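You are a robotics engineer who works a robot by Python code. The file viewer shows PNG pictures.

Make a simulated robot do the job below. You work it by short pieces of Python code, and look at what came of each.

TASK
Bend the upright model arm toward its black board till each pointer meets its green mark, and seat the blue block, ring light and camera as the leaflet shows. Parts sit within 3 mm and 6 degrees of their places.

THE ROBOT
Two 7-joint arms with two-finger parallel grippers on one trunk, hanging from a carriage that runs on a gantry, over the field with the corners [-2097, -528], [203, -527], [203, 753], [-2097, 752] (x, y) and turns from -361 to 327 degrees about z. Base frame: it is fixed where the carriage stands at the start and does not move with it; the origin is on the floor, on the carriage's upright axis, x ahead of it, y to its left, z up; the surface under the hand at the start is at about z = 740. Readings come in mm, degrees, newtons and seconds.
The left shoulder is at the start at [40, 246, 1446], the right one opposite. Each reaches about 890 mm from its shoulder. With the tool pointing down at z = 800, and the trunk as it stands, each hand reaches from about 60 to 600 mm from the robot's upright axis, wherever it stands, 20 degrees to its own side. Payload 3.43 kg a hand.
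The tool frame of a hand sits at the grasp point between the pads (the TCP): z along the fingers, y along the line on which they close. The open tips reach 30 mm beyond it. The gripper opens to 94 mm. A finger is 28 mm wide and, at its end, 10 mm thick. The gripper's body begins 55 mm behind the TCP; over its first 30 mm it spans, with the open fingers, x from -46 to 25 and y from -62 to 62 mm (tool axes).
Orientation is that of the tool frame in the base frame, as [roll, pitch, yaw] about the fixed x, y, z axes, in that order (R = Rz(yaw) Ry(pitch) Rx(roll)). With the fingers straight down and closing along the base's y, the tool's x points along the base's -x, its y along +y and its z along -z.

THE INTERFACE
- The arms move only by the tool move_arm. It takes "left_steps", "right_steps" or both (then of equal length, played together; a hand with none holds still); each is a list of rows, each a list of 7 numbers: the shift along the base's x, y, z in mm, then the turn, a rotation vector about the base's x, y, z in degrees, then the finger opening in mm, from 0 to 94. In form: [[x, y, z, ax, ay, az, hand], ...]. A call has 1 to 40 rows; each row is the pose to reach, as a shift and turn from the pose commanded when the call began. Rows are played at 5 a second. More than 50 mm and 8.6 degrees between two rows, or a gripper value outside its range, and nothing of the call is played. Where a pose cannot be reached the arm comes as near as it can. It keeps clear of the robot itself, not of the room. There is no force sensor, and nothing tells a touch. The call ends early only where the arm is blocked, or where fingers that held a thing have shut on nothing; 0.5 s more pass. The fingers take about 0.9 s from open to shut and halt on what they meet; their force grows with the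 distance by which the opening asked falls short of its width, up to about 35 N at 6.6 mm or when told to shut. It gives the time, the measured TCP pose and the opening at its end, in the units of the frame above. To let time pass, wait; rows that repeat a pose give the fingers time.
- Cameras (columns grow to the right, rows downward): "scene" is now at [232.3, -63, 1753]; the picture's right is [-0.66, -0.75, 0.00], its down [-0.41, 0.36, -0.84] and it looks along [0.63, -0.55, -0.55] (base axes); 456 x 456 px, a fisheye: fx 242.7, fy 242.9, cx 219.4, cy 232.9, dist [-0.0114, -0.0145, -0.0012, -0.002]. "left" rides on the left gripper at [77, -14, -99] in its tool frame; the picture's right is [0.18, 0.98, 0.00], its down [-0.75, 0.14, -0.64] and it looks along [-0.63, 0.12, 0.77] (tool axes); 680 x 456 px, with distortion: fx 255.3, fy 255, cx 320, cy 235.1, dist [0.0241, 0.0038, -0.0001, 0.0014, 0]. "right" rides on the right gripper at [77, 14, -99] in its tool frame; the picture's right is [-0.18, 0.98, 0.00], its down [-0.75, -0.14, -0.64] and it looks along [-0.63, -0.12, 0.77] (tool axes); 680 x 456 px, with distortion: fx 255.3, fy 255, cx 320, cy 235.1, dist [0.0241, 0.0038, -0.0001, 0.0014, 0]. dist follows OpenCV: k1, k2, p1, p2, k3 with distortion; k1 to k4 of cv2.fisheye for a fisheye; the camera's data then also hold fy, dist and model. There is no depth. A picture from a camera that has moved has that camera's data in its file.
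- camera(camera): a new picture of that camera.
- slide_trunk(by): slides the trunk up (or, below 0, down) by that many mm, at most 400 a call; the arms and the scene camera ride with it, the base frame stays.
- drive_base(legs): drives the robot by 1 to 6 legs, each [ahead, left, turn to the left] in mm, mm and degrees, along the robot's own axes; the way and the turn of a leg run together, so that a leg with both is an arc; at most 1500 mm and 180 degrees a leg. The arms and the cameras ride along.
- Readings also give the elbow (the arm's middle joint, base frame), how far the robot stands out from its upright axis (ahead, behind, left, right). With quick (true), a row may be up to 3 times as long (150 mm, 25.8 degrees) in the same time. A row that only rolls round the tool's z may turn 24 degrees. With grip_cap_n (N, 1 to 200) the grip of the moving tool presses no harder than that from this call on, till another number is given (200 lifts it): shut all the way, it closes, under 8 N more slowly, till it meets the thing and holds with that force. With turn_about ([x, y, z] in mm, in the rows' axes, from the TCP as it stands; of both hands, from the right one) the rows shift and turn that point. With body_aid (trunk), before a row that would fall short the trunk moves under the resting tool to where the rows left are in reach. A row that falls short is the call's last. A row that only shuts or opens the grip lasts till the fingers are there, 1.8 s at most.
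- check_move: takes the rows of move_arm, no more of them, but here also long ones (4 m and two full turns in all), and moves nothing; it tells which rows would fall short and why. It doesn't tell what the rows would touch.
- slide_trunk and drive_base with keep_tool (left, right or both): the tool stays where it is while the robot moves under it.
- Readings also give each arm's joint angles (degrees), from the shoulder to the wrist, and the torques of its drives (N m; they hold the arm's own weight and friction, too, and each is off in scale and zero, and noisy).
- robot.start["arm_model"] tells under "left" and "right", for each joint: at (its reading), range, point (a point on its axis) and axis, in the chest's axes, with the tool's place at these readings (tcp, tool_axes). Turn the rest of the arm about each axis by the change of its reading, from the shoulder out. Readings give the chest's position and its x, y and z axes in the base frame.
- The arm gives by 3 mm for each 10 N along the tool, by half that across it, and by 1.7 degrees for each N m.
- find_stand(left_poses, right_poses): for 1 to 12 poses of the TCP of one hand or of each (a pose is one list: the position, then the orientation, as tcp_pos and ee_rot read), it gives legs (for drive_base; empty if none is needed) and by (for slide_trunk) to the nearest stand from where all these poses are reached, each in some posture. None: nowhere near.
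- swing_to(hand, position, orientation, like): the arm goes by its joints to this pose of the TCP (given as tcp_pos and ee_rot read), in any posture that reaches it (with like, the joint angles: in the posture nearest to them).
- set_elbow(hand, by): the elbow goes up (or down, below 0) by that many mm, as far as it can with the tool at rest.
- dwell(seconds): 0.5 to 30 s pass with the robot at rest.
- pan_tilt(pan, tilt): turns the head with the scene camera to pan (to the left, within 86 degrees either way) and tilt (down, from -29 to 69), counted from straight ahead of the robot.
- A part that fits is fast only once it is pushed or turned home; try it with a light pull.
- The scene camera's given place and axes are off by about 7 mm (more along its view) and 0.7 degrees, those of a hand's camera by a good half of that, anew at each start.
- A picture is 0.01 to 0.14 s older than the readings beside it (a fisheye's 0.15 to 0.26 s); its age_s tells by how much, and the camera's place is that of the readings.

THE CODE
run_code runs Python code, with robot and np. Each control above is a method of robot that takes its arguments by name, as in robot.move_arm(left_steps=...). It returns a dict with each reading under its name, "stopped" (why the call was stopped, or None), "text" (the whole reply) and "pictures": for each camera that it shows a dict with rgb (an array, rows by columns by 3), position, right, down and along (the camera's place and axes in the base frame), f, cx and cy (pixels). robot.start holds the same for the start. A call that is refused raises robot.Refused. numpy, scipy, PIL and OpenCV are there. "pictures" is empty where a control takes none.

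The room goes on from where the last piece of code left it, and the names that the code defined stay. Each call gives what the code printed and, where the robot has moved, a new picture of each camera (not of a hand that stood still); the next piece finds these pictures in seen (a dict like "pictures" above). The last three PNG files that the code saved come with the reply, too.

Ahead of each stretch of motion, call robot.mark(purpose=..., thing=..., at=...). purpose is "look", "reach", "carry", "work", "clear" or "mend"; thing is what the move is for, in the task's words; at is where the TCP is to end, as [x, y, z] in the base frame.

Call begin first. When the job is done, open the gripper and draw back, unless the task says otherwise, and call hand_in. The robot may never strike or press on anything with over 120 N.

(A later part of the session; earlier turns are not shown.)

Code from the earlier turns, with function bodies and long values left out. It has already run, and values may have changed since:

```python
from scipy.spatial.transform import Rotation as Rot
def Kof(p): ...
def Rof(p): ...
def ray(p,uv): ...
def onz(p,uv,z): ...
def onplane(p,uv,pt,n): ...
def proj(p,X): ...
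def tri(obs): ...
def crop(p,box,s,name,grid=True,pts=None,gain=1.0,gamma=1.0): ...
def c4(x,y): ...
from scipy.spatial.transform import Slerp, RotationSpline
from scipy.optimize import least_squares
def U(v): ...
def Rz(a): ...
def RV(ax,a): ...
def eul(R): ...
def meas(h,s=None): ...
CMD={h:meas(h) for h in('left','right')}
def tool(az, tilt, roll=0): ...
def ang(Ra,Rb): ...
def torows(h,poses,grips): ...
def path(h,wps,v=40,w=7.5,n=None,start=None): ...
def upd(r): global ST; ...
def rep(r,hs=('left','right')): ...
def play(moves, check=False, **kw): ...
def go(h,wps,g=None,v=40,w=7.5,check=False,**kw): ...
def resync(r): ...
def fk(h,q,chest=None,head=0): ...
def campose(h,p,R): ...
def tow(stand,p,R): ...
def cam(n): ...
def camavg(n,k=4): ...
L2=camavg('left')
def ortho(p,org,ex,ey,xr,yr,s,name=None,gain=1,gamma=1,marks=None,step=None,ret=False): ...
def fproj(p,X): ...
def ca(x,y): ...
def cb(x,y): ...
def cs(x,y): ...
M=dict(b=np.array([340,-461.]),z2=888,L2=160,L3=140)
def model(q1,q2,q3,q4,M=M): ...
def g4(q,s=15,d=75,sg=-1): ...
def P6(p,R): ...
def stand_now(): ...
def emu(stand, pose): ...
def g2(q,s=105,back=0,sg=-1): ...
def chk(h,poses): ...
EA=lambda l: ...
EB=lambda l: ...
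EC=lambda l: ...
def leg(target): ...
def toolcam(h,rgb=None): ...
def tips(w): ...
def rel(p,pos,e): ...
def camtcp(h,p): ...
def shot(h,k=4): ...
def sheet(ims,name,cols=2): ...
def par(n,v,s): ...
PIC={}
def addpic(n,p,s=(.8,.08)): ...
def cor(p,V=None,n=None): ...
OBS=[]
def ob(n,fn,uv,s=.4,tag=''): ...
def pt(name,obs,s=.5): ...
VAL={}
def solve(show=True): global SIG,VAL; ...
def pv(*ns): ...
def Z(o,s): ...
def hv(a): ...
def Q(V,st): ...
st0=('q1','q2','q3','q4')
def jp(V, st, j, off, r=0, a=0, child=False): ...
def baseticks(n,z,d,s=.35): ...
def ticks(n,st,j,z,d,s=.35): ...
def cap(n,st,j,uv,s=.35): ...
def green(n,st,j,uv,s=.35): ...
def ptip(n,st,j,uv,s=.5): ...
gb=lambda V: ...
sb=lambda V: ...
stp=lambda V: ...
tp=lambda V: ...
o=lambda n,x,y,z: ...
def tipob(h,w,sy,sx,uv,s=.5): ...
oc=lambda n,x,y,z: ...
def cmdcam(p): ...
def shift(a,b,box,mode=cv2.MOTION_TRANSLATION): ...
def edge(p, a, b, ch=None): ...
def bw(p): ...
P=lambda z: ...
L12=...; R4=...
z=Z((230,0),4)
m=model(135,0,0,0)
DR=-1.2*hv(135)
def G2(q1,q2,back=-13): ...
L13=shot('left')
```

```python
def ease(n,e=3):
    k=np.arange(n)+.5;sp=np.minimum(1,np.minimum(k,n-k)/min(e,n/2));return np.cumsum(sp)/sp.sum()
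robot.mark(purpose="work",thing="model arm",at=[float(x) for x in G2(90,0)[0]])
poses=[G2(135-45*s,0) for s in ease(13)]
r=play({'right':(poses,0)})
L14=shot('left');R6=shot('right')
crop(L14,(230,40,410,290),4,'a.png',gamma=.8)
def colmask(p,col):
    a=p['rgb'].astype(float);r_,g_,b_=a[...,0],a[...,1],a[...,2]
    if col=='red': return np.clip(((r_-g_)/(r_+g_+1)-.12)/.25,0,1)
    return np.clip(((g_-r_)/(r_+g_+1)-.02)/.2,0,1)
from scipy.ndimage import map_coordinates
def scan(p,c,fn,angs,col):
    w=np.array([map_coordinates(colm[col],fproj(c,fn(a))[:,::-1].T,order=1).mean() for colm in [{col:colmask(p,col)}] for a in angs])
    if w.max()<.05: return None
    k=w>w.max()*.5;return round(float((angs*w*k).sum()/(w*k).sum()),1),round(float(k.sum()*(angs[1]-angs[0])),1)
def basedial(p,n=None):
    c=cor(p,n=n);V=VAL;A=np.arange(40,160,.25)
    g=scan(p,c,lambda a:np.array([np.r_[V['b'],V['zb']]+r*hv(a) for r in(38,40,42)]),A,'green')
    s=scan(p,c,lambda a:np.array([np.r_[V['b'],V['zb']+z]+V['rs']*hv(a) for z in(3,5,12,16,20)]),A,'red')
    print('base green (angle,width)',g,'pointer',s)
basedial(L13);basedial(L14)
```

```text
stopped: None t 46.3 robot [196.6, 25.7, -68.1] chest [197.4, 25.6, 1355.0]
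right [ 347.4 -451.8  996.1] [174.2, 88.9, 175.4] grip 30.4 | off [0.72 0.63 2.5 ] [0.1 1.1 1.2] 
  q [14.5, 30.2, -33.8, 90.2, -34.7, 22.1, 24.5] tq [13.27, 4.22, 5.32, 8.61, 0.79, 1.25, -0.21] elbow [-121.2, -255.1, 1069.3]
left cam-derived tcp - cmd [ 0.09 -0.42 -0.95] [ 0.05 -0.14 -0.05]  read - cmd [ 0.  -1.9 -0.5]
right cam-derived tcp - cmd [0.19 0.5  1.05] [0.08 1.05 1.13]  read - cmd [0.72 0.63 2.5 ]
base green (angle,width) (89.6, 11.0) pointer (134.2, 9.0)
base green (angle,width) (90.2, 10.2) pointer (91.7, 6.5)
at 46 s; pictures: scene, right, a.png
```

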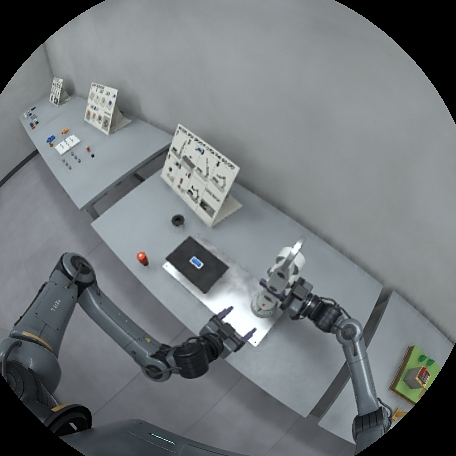

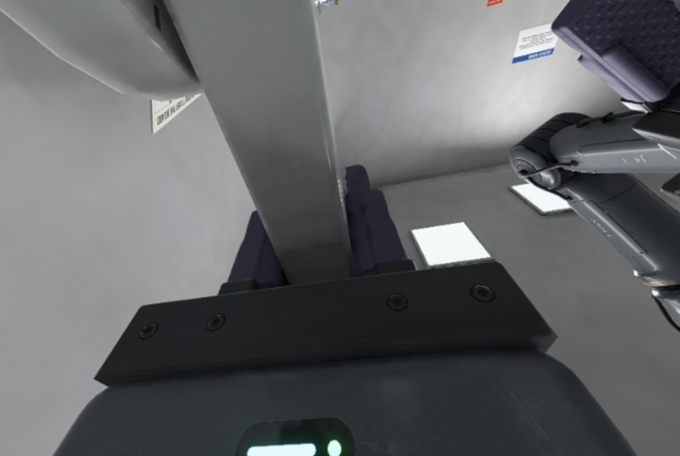

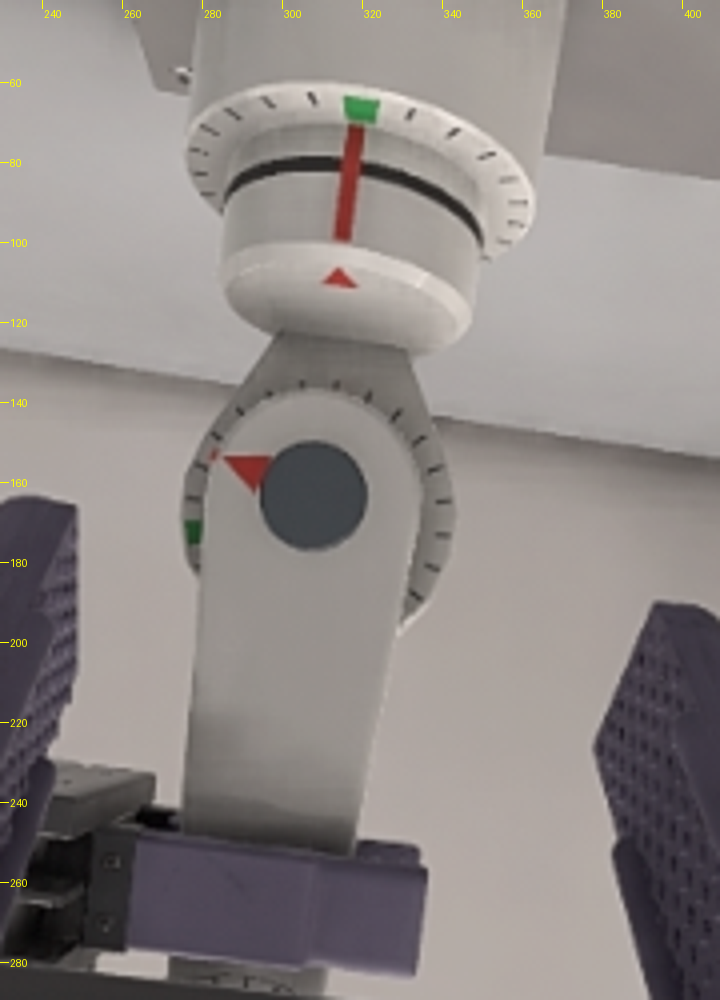

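```python
robot.mark(purpose="work",thing="model arm",at=[float(x) for x in G2(90,30)[0]])
poses=[G2(88.6+0.9*s,30*s) for s in ease(12)]
r=play({'right':(poses,0)})
L15=shot('left');R7=shot('right')
crop(L15,(230,40,430,290),4,'a.png',gamma=.8)
def dial(p,j,q,name=None,n=None,W=45):
    c=cor(p,n=n);V=dict(VAL,**dict(zip(st0,q)));A=np.arange(-30,200,.25)
    g=scan(p,c,lambda a:np.array([jp(V,st0,j,V['e%d'%j],V['r%d'%j]+d,a) for d in(-1,0,1)]),A,'green')
    t={2:24.7,3:20.6,4:16}[j]
    s=scan(p,c,lambda a:np.array([jp(V,st0,j,V['c%d'%j]-1,t*d,a) for d in(.65,.72,.8,.88)]),A,'red')
    print('joint',j,'green',g,'pointer',s)
    if name:
        nn=hv(q[0]);f=np.array([nn[1],-nn[0],0])
        sheet([ortho(c,jp(V,st0,j,V[k+'%d'%j]),-f,[0,0,1],(-W,W),(-W,W),315/W,gamma=.8,ret=True,marks=[(0,0)]+[(rr*np.cos(a),rr*np.sin(a)) for a in np.radians(np.arange(0,360,15))]) for k,rr in(('e',V['r%d'%j]),('c',t))],name)
basedial(L15);dial(L14,2,(91.5,0,0,0));dial(L15,2,(90,30,0,0),'b.png')
```

```text
stopped: None t 49.2 robot [196.5, 25.7, -68.1] chest [195.4, 26.1, 1356.0]
right [ 389.7 -453.5  979. ] [179.9, 60.7, 178.9] grip 30.4 | off [-6.72 -0.52  5.7 ] [ 0.04 -0.7  -0.51] 
  q [26.2, 27.3, -40.9, 94.2, -44.4, -11.9, 36.2] tq [14.23, -0.04, 2.42, 6.92, 0.41, 0.14, -0.28] elbow [-83.6, -301.8, 1086.8]
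left cam-derived tcp - cmd [-1.02 -1.22 -0.08] [ 0.01 -0.04 -0.1 ]  read - cmd [-1.5 -2.6 -0.3]
right cam-derived tcp - cmd [-7.14 -0.07  5.31] [-0.1  -0.76 -0.46]  read - cmd [-6.72 -0.52  5.7 ]
base green (angle,width) (88.9, 11.0) pointer (87.9, 6.5)
joint 2 green (102.4, 10.5) pointer (70.3, 22.5)
joint 2 green (104.7, 10.5) pointer (100.6, 16.5)
at 49 s; pictures: scene, right, a.png, b.png
```

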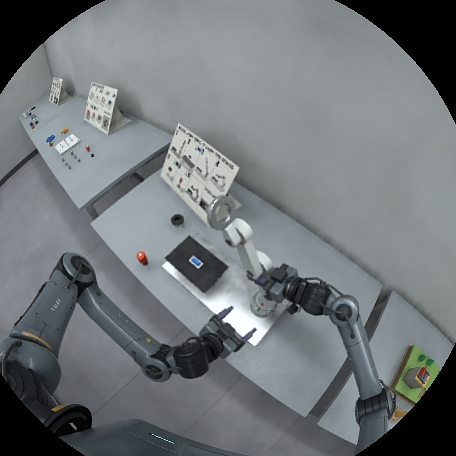

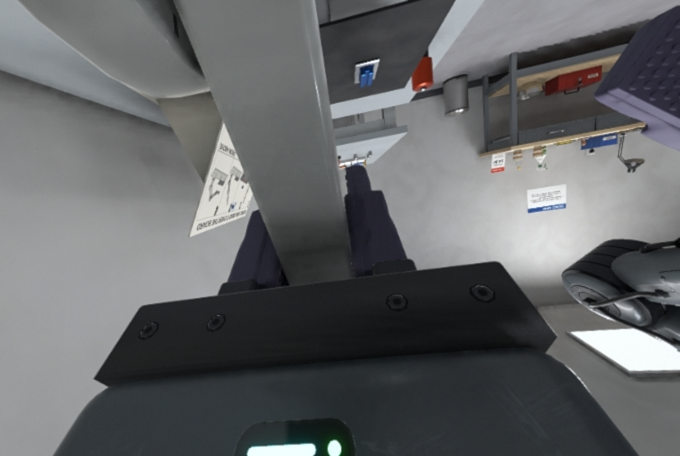

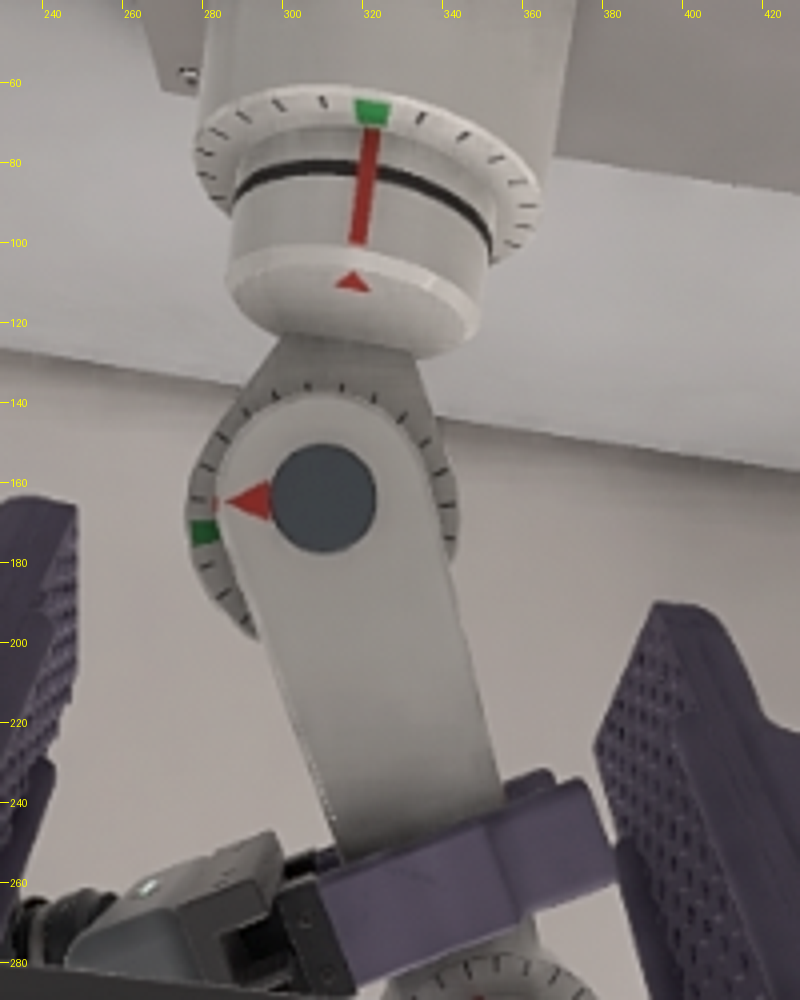

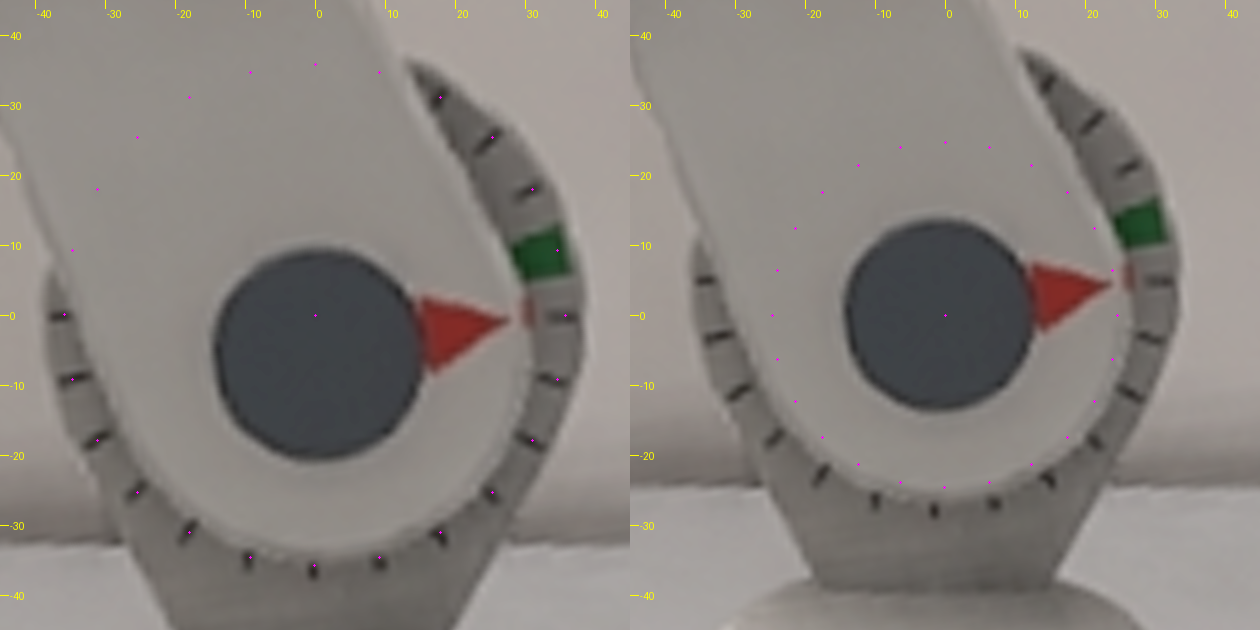

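```python
poses=[G2(89.5+1.3*s,30,back=-13-8.3*s) for s in ease(4)]
poses+=[poses[-1]]+[G2(90.8-.6*s,30,back=-21.3+8.3*s) for s in ease(3)]
r=play({'right':(poses,0)})
L16=shot('left');R8=shot('right')
basedial(L16);dial(L16,2,(90,30,0,0),'b.png')
```

```text
stopped: None t 51.0 robot [196.8, 25.6, -68.1] chest [194.9, 25.6, 1355.4]
right [ 392.9 -453.5  976. ] [-179.9, 58.8, 179.5] grip 30.4 | off [-3.54 -1.29  2.7 ] [-0.05  1.2  -0.79] 
  q [27.4, 26.9, -41.6, 93.8, -45.9, -13.5, 37.0] tq [15.46, 0.33, 4.17, 7.75, 0.59, 1.56, -0.5] elbow [-81.2, -304.9, 1089.3]
left cam-derived tcp - cmd [-0.71 -1.4   0.55] [-0.14 -0.09 -0.  ]  read - cmd [-0.2 -2.6  0.4]
right cam-derived tcp - cmd [-1.74 -0.19  3.24] [-0.09  1.26 -0.72]  read - cmd [-3.54 -1.29  2.7 ]
base green (angle,width) (90.7, 10.8) pointer (89.9, 6.5)
joint 2 green (105.7, 10.8) pointer (104.3, 21.0)
at 51 s; pictures: scene, right, b.png
```

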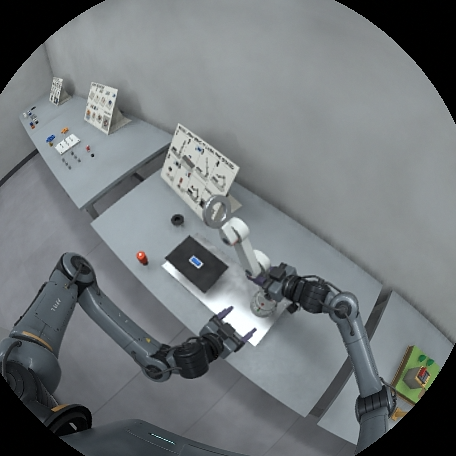

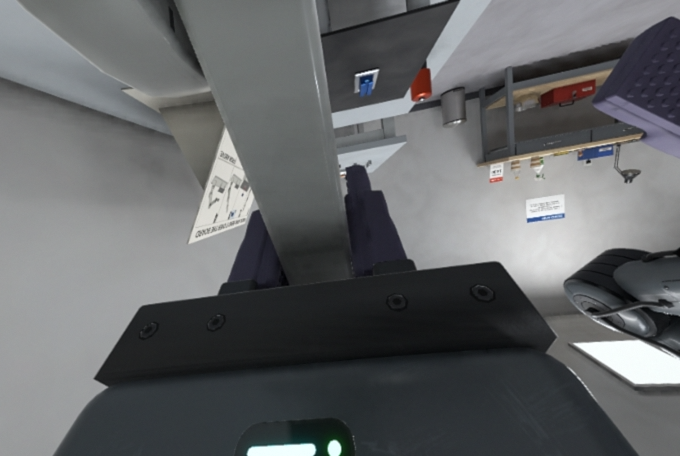

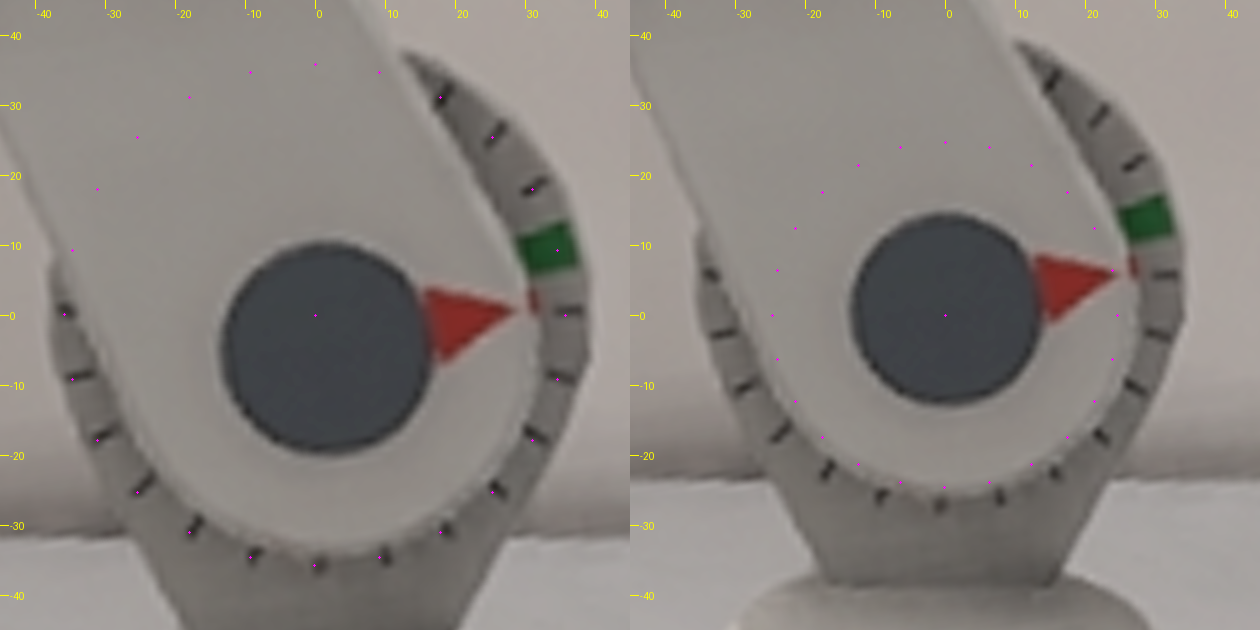

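```python
def linkangle(p,j,q,s0,s1,hw0,hw1,n=None,off=None):
    # angle of the link beyond joint j, from its two outline edges on the dial-side face
    c=cor(p,n=n);V=dict(VAL,**dict(zip(st0,q)));nn=hv(q[0]);f=np.array([nn[1],-nn[0],0]);a=np.radians(sum(q[1:j]))
    u=np.sin(a)*f+np.cos(a)*np.array([0,0,1.]);w=np.cross(nn,u);O=jp(V,st0,j,V['c%d'%j]-2 if off is None else off);out=[]
    ss=np.linspace(s0,s1,14)
    for sg in(-1,1):
        ws=[]
        for s,hw in zip(ss,np.linspace(hw0,hw1,14)):
            e=edge(p,*fproj(c,[O+s*u+sg*(hw-5)*w,O+s*u+sg*(hw+5)*w]),ch=lambda a:(a[...,0]-a[...,1]));ws.append(np.dot(onplane(c,e,O,nn)-O,w))
        from scipy.stats import theilslopes
        out.append(np.degrees(np.arctan(theilslopes(ws,ss)[0])))
    return np.degrees(a)+np.mean(out),out
poses=[G2(90.2+1.2*s,30,back=-13-8.6*s) for s in ease(3)]
r=play({'right':(poses,0)})
L17=shot('left');R9=shot('right')
basedial(L17);dial(L17,2,(90,30,0,0),'b.png')
print(linkangle(L14,2,(91.5,0,0,0),35,80,24.5,22.5),linkangle(L15,2,(90,25.5,0,0),35,80,24.5,22.5),linkangle(L16,2,(90,27.5,0,0),35,80,24.5,22.5),linkangle(L17,2,(90,29.5,0,0),35,80,24.5,22.5))
```

```text
stopped: None t 52.0 robot [196.4, 25.7, -68.1] chest [195.4, 25.8, 1354.2]
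right [ 393.  -453.3  975.9] [-180.0, 58.8, 179.7] grip 30.4 | off [-10.91  -2.59   6.9 ] [-0.01  1.2  -1.7 ] 
  q [27.7, 26.5, -41.8, 93.3, -45.9, -13.3, 36.7] tq [13.02, -3.43, 0.41, 6.21, 0.51, 0.94, -0.43] elbow [-79.5, -308.6, 1088.9]
left cam-derived tcp - cmd [-3.26 -2.11 -0.92] [-0.06  0.   -0.07]  read - cmd [-3.6 -1.8 -0.1]
right cam-derived tcp - cmd [-10.11  -2.99   5.98] [-0.16  1.06 -1.74]  read - cmd [-10.91  -2.59   6.9 ]
base green (angle,width) (90.0, 10.8) pointer (89.5, 6.2)
joint 2 green (104.0, 10.2) pointer (100.7, 18.2)
(np.float64(1.5378007855472304), [np.float64(3.8612260916830357), np.float64(-0.7856245205885749)]) (np.float64(24.955816126015847), [np.float64(2.042561784313152), np.float64(-3.1309295322814577)]) (np.float64(27.92652910444376), [np.float64(3.46912172780285), np.float64(-2.61606351891533)]) (np.float64(27.75333317674493), [np.float64(0.4122503487498334), np.float64(-3.9055839952599776)])
at 52 s; pictures: scene, left, b.png
```

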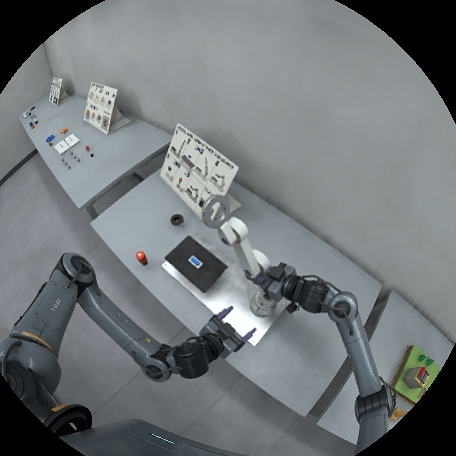

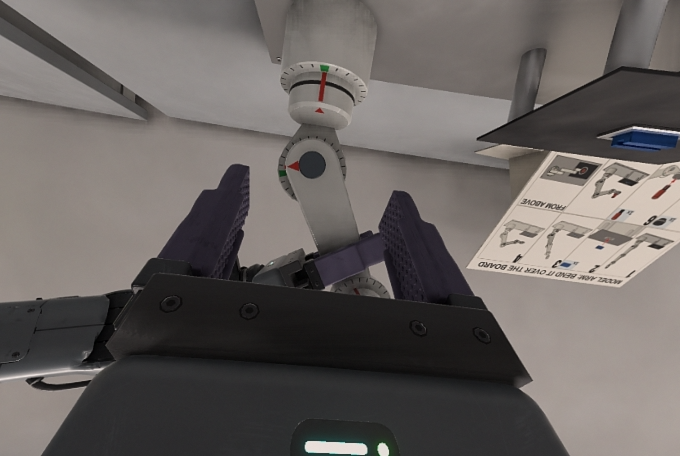

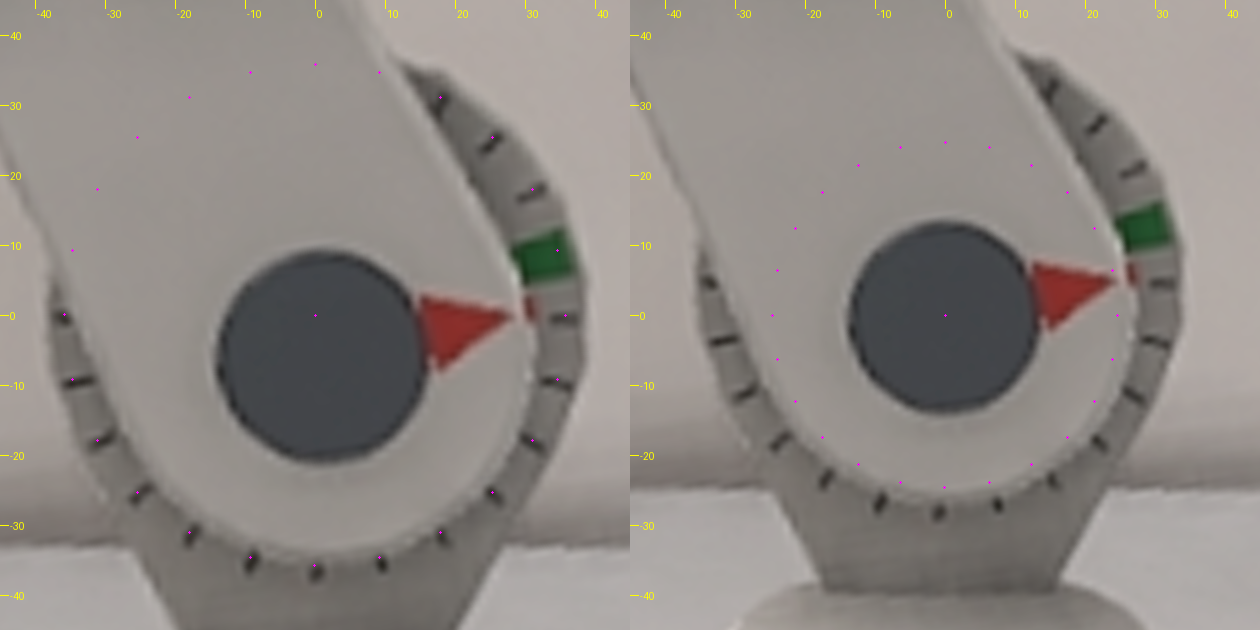

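```python
p0,R0_=CMD['right']
poses=[(p0,RV([0,1,0],4.0*s)@R0_) for s in ease(3)]
r=play({'right':(poses,0)})
L18=shot('left');R10=shot('right')
basedial(L18);dial(L18,2,(90,30,0,0),'b.png')
print(linkangle(L18,2,(90,29.5,0,0),35,80,24.5,22.5))
```

```text
stopped: None t 52.8 robot [196.6, 25.7, -68.1] chest [195.0, 25.7, 1353.9]
right [ 395.8 -452.4  973.7] [-179.9, 56.6, -179.6] grip 30.4 | off [-8.11 -1.69  4.7 ] [-0.14 -0.6  -1.08] 
  q [29.2, 26.0, -42.6, 92.7, -47.7, -14.9, 37.8] tq [15.3, -3.05, 2.41, 7.38, 0.54, 0.86, -0.4] elbow [-71.5, -311.8, 1092.4]
left cam-derived tcp - cmd [-2.39 -1.12  1.33] [-0.04 -0.05 -0.13]  read - cmd [-2.6 -2.4 -0.6]
right cam-derived tcp - cmd [-6.13 -0.8   3.45] [-0.13 -0.56 -1.13]  read - cmd [-8.11 -1.69  4.7 ]
base green (angle,width) (91.1, 11.2) pointer (91.2, 6.8)
joint 2 green (106.5, 10.8) pointer (107.6, 22.0)
(np.float64(28.91815093321718), [np.float64(2.1053019730438796), np.float64(-3.2690001066095276)])
at 53 s; pictures: scene, right, b.png
```

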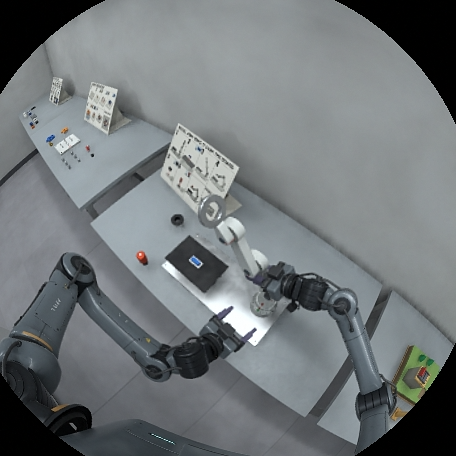

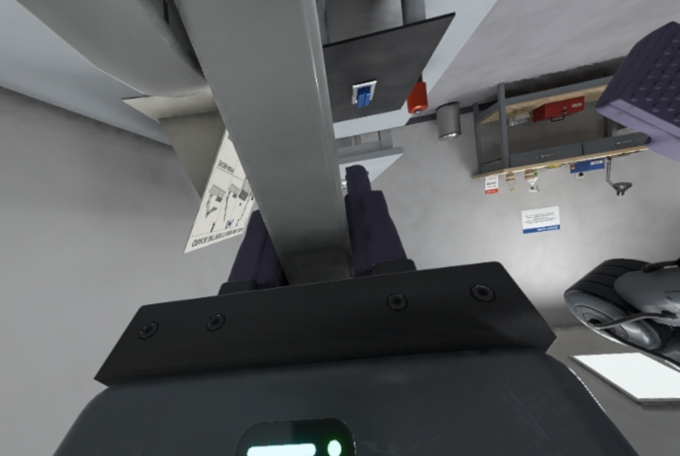

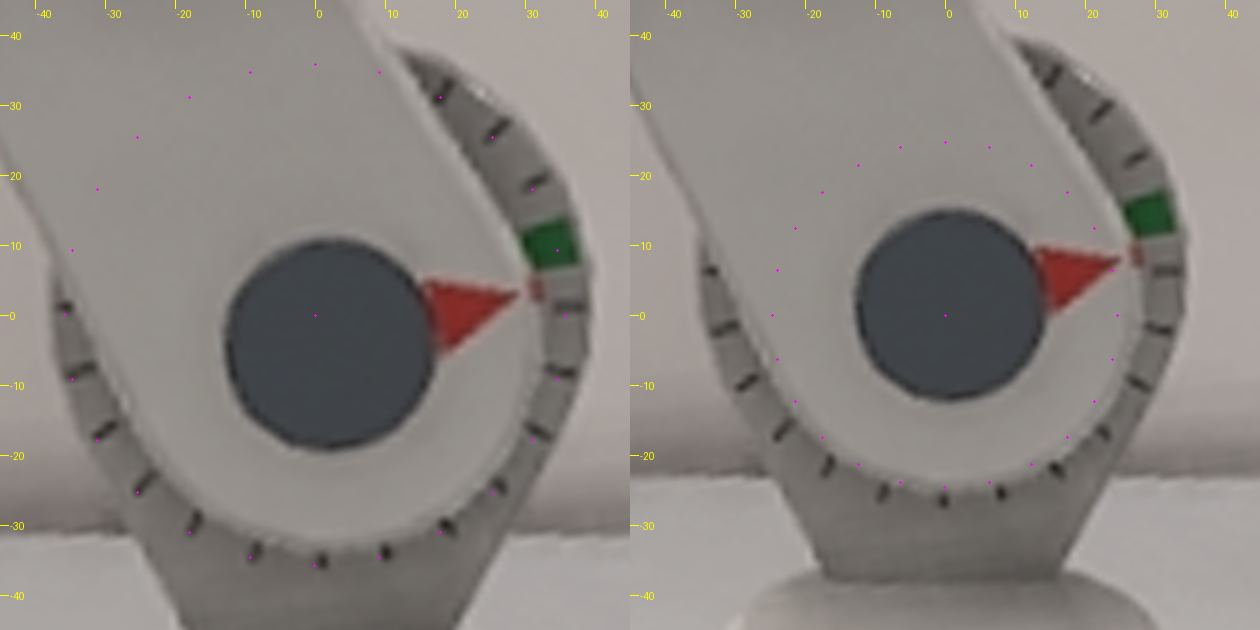

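```python
M['L4']=75;M['nh']=52
def gh(q,r=38,t=22,dw=0):
    m=model(*q);c,s=np.cos(np.radians(t)),np.sin(np.radians(t));z=-c*m['n']-s*m['u4'];x=-c*m['u4']+s*m['n'];y=np.cross(z,x)
    return m['P4']+M['L4']*m['u4']+M['nh']*m['n']-r*z+dw*np.cross(m['n'],m['u4']),np.c_[x,y,z]
for t in(15,22,30):
    chk('left',[gh((90,30,0,0),95,t),gh((90,30,0,0),38,t)]+[gh((90,30,a,0),38,t) for a in(22,45,67,90)]+[gh((90,30,90,-30),38,t),gh((90,30,90,-30),120,t)])
pg=gh((90,30,0,0),95);c=campose('left',*pg);m=model(90,30,0,0)
print(pg[0],fproj(c,[m['P4']+60*m['n'],m['P4']+40*m['n']-28*m['u4']]))
c=campose('left',*gh((90,30,0,0)));print(fproj(c,[m['P4']+60*m['n'],m['P4']+40*m['n']-28*m['u4']]))
print(gh((90,30,90,0))[0])
```

```text
left left hand would fall short: row 1, 2 (row 1: joint 3, 4 at its end (1 is at the shoulder); short by 145.0 mm and 16.0 degrees; another posture of the arm reaches the last pose; with body_aid the robot looks for a place from which the rows are in reach)
left left hand would fall short: row 1 (row 1: joint 4, 5 at its end (1 is at the shoulder); short by 141.0 mm and 14.0 degrees; another posture of the arm reaches the last pose; with body_aid the robot looks for a place from which the rows are in reach)
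left left hand would fall short: row 1 (row 1: joint 4, 5 at its end (1 is at the shoulder); short by 135.0 mm and 12.0 degrees; another posture of the arm reaches the last pose; with body_aid the robot looks for a place from which the rows are in reach)
[ 537.73 -309.8  1245.49] [[342.25  32.46]
 [346.19  -4.2 ]]
[[349.9   37.57]
 [354.59 -11.37]]
[ 610.88 -362.65  914.13]
at 53 s; pictures: scene
```

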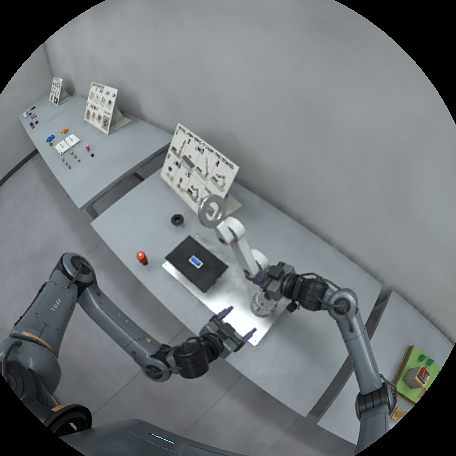

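```python
for t in(30,38,45):
  for via in([],[([500,-310,1090],tool(-108,68,12))]):
    chk('left',via+[gh((90,30,0,0),80,t),gh((90,30,0,0),38,t)]+[gh((90,30,a,0),38,t) for a in(22,45,65)]+[gh((90,30,65,-30),38,t),gh((90,30,90,-30),38,t),gh((90,30,90,-30),120,t)])
print(ang(CMD['left'][1],gh((90,30,0,0),80,38)[1]),ang(CMD['left'][1],via[0][1]),ang(via[0][1],gh((90,30,0,0),80,38)[1]))
```

```text
left every row is in reach
left every row is in reach
left every row is in reach
left every row is in reach
left every row is in reach
left every row is in reach
30.382495878477084 25.663275803221573 47.83240319766047
at 53 s; pictures: scene
```

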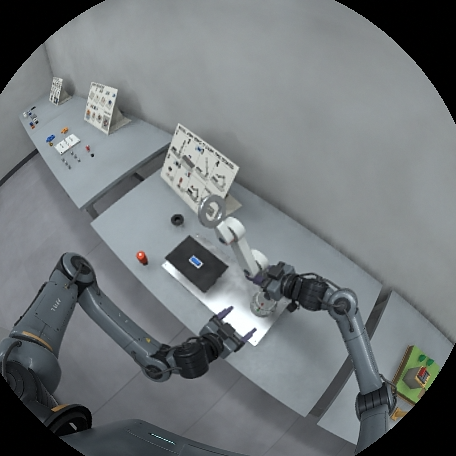

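```python
T=35
robot.mark(purpose="reach",thing="model arm",at=[float(x) for x in gh((90,30,0,0),38,T)[0]])
pg=gh((90,30,0,0),88,T);p0,R0_=CMD['left']
via=(p0+.65*(pg[0]-p0)+[0,10,0],Slerp([0,1],Rot.from_matrix([R0_,pg[1]]))(.75).as_matrix())
pl=path('left',[via,pg])
pm=.5*(meas('right')[0]+camtcp('right',R10)[0]);Rm=camtcp('right',R10)[1];RN=(pm,Rm)
pr=path('right',[(pm-3*Rm[:,2],Rm)],n=4);pr+=[pr[-1]]*(len(pl)-4)
mv={'left':(pl,50),'right':(pr,0)}
r=play(mv,check=True)
if 'fall short' not in r['text']:
    r=play(mv)
    L19=shot('left');crop(L19,(250,0,430,220),5,'a.png',gamma=.8)
```

```text
every row is in reach
stopped: None t 58.0 robot [196.6, 25.7, -68.1] chest [197.0, 26.6, 1353.5]
left [ 548.  -326.7 1258.9] [-135.1, 45.1, 125.2] grip 50.4 | off [ 2.83 -0.9   0.52] [ 0.19 -0.12 -0.13] 
  q [31.8, 57.3, -6.5, 138.2, -71.0, -14.4, 135.3] tq [11.96, 7.21, 6.42, 0.67, 1.78, -0.38, 0.07] elbow [748.8, 71.3, 1213.6]
right [ 396.1 -452.   973.5] [-179.9, 56.5, -179.5] grip 30.4 | off [ 1.82 -0.03 -1.23] [-0.02  0.05  0.15] 
  q [29.2, 26.3, -42.6, 92.8, -48.2, -14.9, 37.9] tq [17.66, 2.67, 6.89, 9.8, 0.23, 1.4, -0.18] elbow [-69.6, -313.9, 1092.6]
left cam-derived tcp - cmd [ 2.28 -1.88  1.47] [ 0.17 -0.06 -0.17]  read - cmd [ 2.83 -0.9   0.52]
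at 58 s; pictures: scene, left, a.png
```

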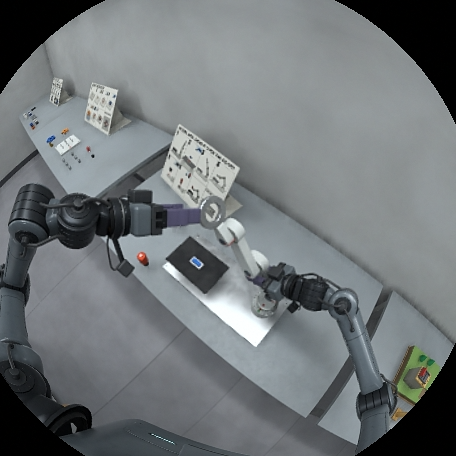

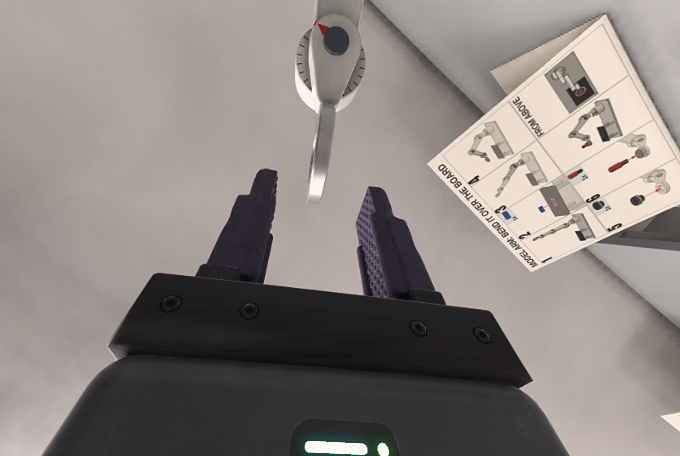

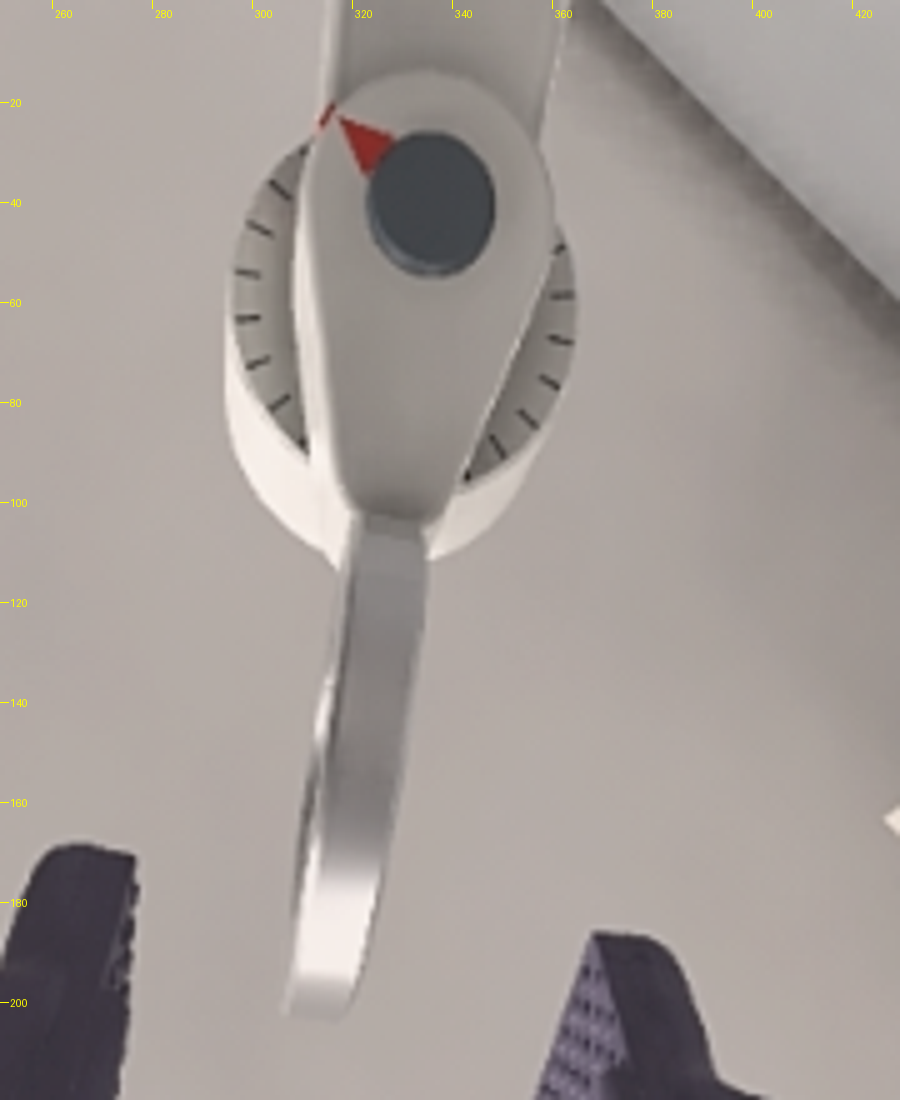

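```python
def autoticks(n,st,j,pts,q):
    V=dict(VAL,**dict(zip(st,q)));c=cor(PIC[n]);ks=np.arange(-12,12)
    pr_=fproj(c,np.array([jp(V,st,j,V['e%d'%j],V['r%d'%j],15*k) for k in ks]));d={}
    for uv in pts:
        i=np.argmin(np.linalg.norm(pr_-uv,axis=1));d[int(ks[i])]=uv;print(ks[i],(pr_[i]-uv).round(1),end='; ')
    print();ticks(n,st,j,lambda a,b:(a,b),d)
addpic('L19',L19);st1=('q1b','q2b','q3b','q4b')
for n,v,s in zip(st1,(90.1,29.8,0,0),(.5,.6,.5,.5)): par(n,v,s)
par('a4',60,20);par('t4',16.5,3)
z=Z((250,0),5)
autoticks('L19',st1,4,[z(*a) for a in[(281,188),(260,228),(247,272),(248,318),(258,363),(279,405),(562,295),(560,339),(549,383),(528,419),(498,447)]],(90,30,0,0))
cap('L19',st1,4,z(432,198),.5);ptip('L19',st1,4,z(336,115))
green('L2',st0,4,ca(652,68))
solve(False);pv('b','z2','L2','L3','c4','e4','a4','g4','ph4','t4',*st1,'p_L19')
q=[VAL[k] for k in st1];M.update(b=VAL['b'].copy(),z2=VAL['z2'],L2=VAL['L2'],L3=VAL['L3']);m=model(*q);w=np.cross(m['n'],m['u4'])
c=cor(L19,n='L19')
def circ(C,a,b,r,n=48): return np.array([C+r*(np.cos(t)*a+np.sin(t)*b) for t in np.linspace(0,2*np.pi,n,endpoint=False)])
C=m['P4']+75*m['u4']+52*m['n']
crop(L19,(280,80,380,220),8,'a.png',pts=np.r_[fproj(c,circ(C+5*w,m['n'],m['u4'],33)),fproj(c,circ(C-5*w,m['n'],m['u4'],33))])
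dial(L19,4,q,'b.png',n='L19',W=50)
S4=shot('scene');ortho(cor(S4),C-5*w,m['u4'],m['n'],(-100,50),(-60,60),6,'c.png')
```

```text
4 [ 0.3 -3.9]; 5 [ 0.2 -4.1]; 6 [ 0.5 -4.1]; 7 [ 0.2 -4.1]; 8 [ 0.3 -4. ]; 9 [ 0.3 -4.3]; -5 [ 0.8 -3.6]; -6 [ 0.8 -3.4]; -7 [ 0.6 -3.8]; -8 [ 0.5 -3.6]; -9 [ 0.6 -3.3]; 
b [ 332.75 -450.03] +- [0.55 0.58]
z2 890.45 +- 0.63
L2 159.24 +- 0.43
L3 140.5 +- 0.43
c4 63.89 +- 0.87
e4 38.97 +- 0.87
a4 62.28 +- 1.82
g4 31.34 +- 0.75
ph4 0.08 +- 0.24
t4 16.43 +- 0.39
q1b 89.92 +- 0.3
q2b 29.95 +- 0.28
q3b 0.21 +- 0.4
q4b 0.0 +- 0.5
p_L19 [-0.12  0.32 -0.39  0.01 -0.01 -0.01] +- [0.73 0.71 0.72 0.08 0.08 0.08]
joint 4 green None pointer (61.9, 20.2)
at 58 s; pictures: a.png, b.png, c.png
```

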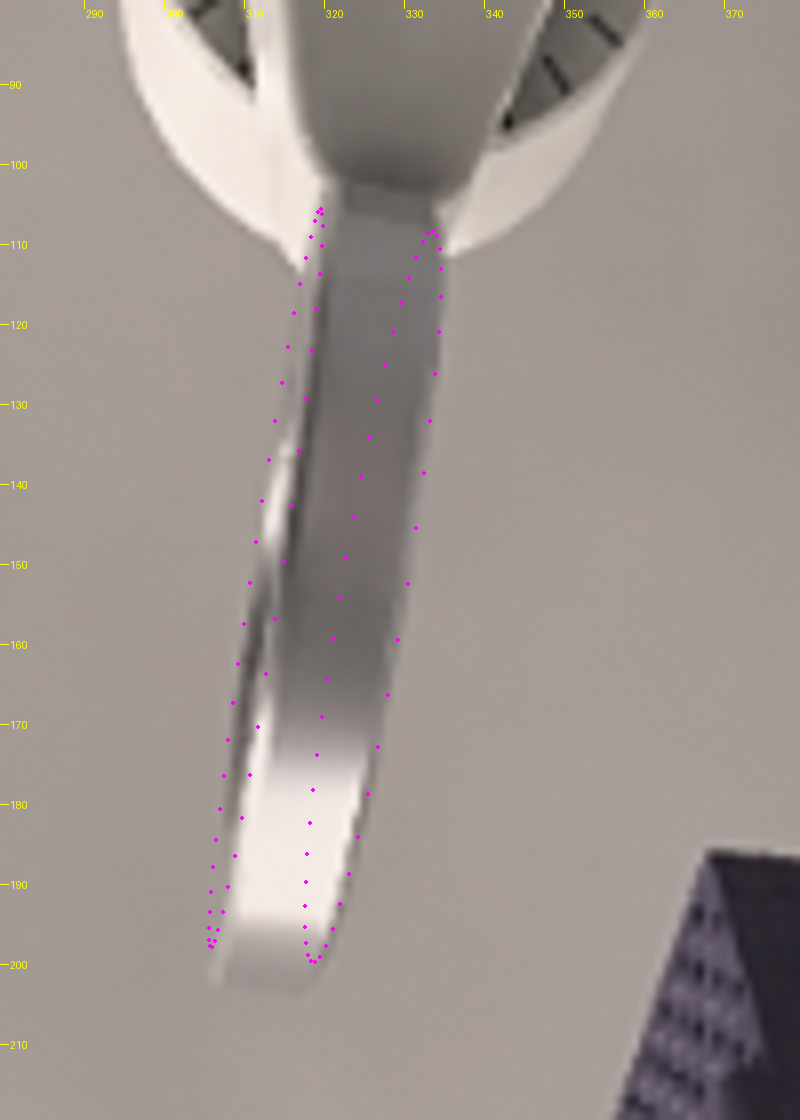

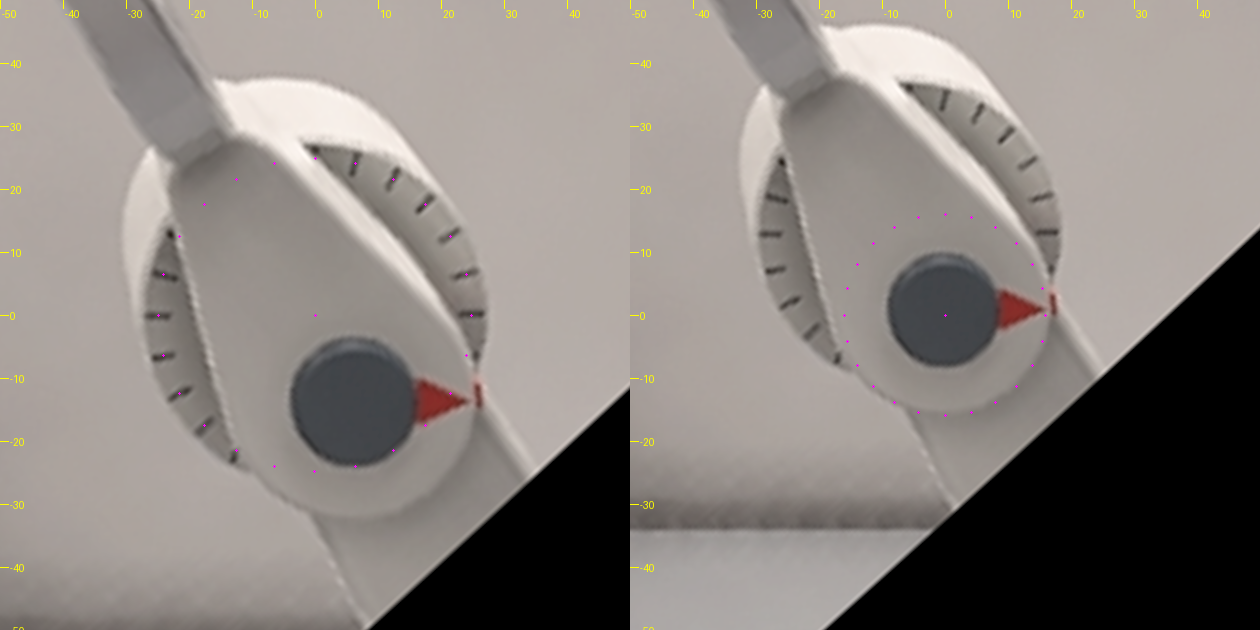

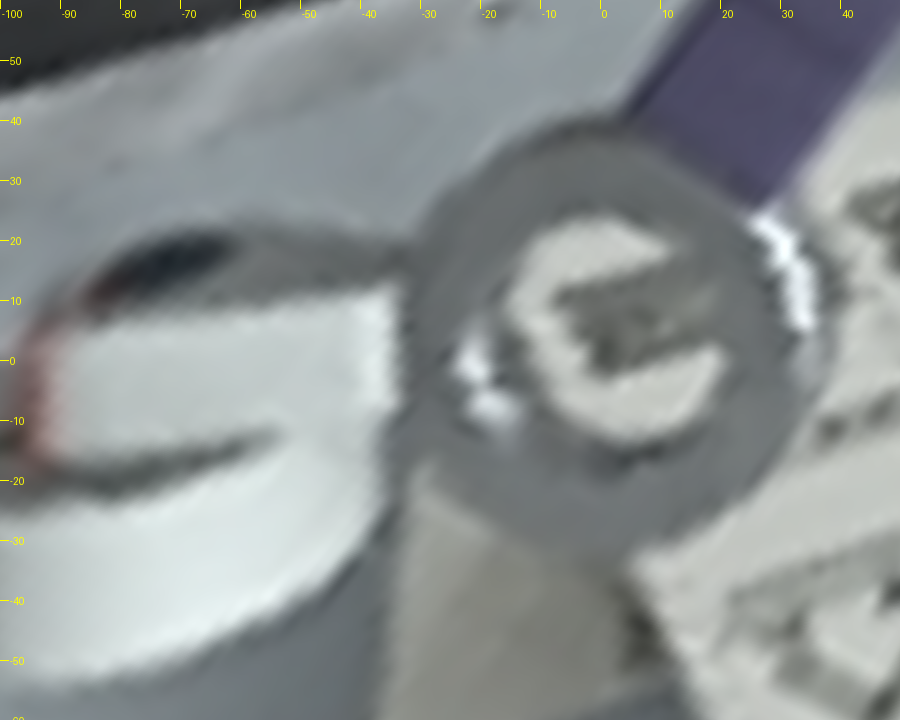

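```python
CMD['left']=(CMD['left'][0]+[2.2,-1.2,.7],CMD['left'][1])
M.update(L2=159.8,L3=140.2)
r=go('left',[gh((90,30,0,0),40,T)],v=18)
r=play({'left':([CMD['left']],0)})
L20=shot('left');crop(L20,(250,20,430,280),4,'a.png',gamma=.8)
```

```text
stopped: None t 59.8 robot [196.6, 25.7, -68.1] chest [196.9, 26.6, 1353.5]
left [ 530.7 -366.8 1233.1] [-135.1, 45.2, 125.0] grip 50.4 | off [-1.02 -1.54 -1.98] [ 0.11 -0.17 -0.33] 
  q [35.1, 50.2, -15.2, 132.7, -69.9, -22.1, 129.9] tq [12.47, 6.07, 6.59, 1.46, 1.93, -0.25, -0.02] elbow [734.2, 36.3, 1190.1]
stopped: None t 60.8 robot [196.6, 25.7, -68.1] chest [197.0, 26.8, 1353.5]
left [ 529.8 -365.9 1233.3] [-135.3, 45.0, 125.3] grip 10.1 | off [-1.92 -0.64 -1.78] [ 0.35 -0.17  0.12] 
  q [35.3, 50.2, -15.3, 132.8, -70.1, -22.3, 130.4] tq [13.87, 5.15, 5.9, 2.32, 2.12, -0.02, -0.13] elbow [736.2, 34.6, 1189.9]
left cam-derived tcp - cmd [-1.05 -0.73 -1.57] [ 0.25 -0.17  0.11]  read - cmd [-1.92 -0.64 -1.78]
at 61 s; pictures: scene, left, a.png
```

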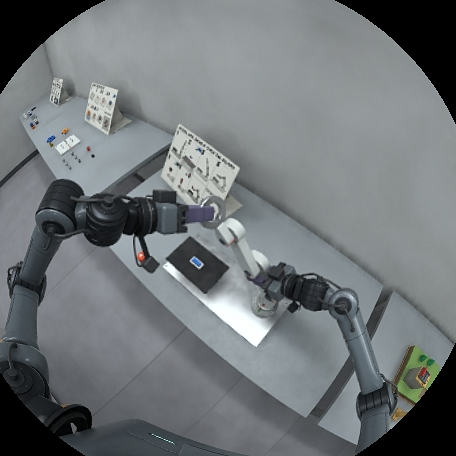

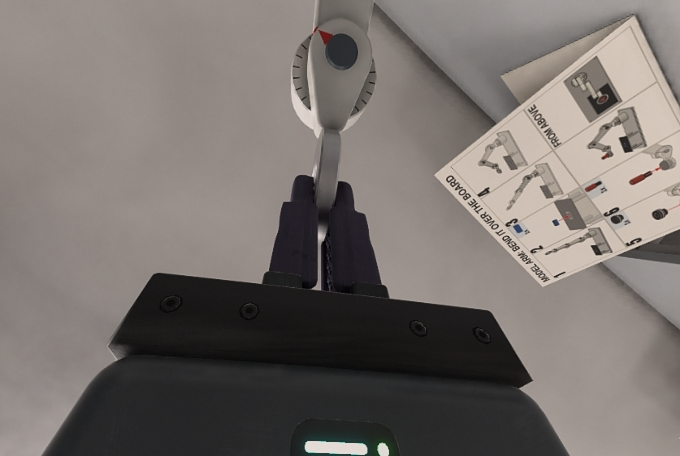

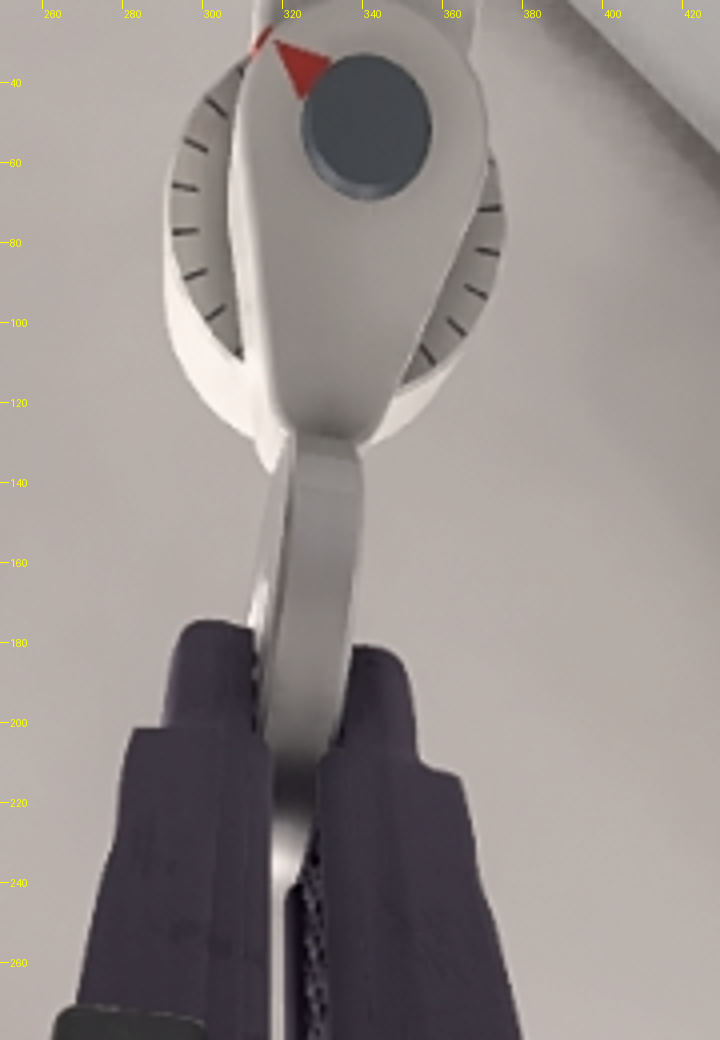

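```python
def GH(q3,q4,dw=0,q1=90,q2=30):
    q=(q1,q2,q3,q4);p,R=gh(q,40,T,dw);m=model(*q);return p-2.1*m['u4']-.9*m['n'],R
CMD['left']=GH(0,0)
def est(pose,q2=30):
    p,R=pose
    def res(x):
        a,B=GH(x[0],x[1],q2=q2);return np.r_[a-p,3*np.degrees(Rot.from_matrix(B@R.T).as_rotvec())]
    s=least_squares(res,[45,0]);return s.x.round(2),s.fun.round(1)
robot.mark(purpose="work",thing="model arm",at=[float(x) for x in GH(90,-30)[0]])
poses=[GH(68*s,0) for s in ease(18)]
r=play({'left':(poses,0)},check=True)
if 'fall short' not in r['text']:
    r=play({'left':(poses,0)});rep(r,('right',))
    L21=shot('left');print(est(meas('left')),est(camtcp('left',L21)))
    crop(L21,(250,20,430,280),4,'a.png',gamma=.8)
```

```text
every row is in reach
stopped: None t 64.8 robot [196.6, 25.7, -68.1] chest [197.3, 26.7, 1353.5]
left [ 649.9 -365.6  999.8] [-84.9, -7.0, 144.4] grip 10.1 | off [3.5  0.56 3.81] [-0.13  0.65 -0.28] 
  q [7.3, 35.0, -4.6, 76.2, -53.3, 38.6, 111.9] tq [9.74, 7.59, 2.78, 6.28, 0.11, -0.65, -0.42] elbow [643.0, 91.8, 1081.5]
stopped: None t 64.8 robot [196.6, 25.7, -68.1] chest [197.3, 26.7, 1353.5]
right [ 396.1 -452.2  973.5] [-180.0, 56.4, -179.7] grip 30.4 | off [ 1.82 -0.23 -1.23] [0.04 0.15 0.04] 
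  q [29.1, 26.4, -42.5, 92.9, -48.1, -14.9, 38.0] tq [17.35, 1.42, 6.63, 10.43, 0.54, 1.59, -0.18] elbow [-72.5, -310.7, 1089.8]
left cam-derived tcp - cmd [1.73 1.68 4.88] [-0.13  0.62 -0.21]  read - cmd [3.5  0.56 3.81]
(array([65.88,  2.75]), array([-3. , -0.6,  0.3,  0.4, -0.1,  0.8])) (array([65.53,  3.08]), array([-1.2, -1.7,  0.1,  0.4, -0. ,  0.6]))
at 65 s; pictures: scene, left, a.png
```

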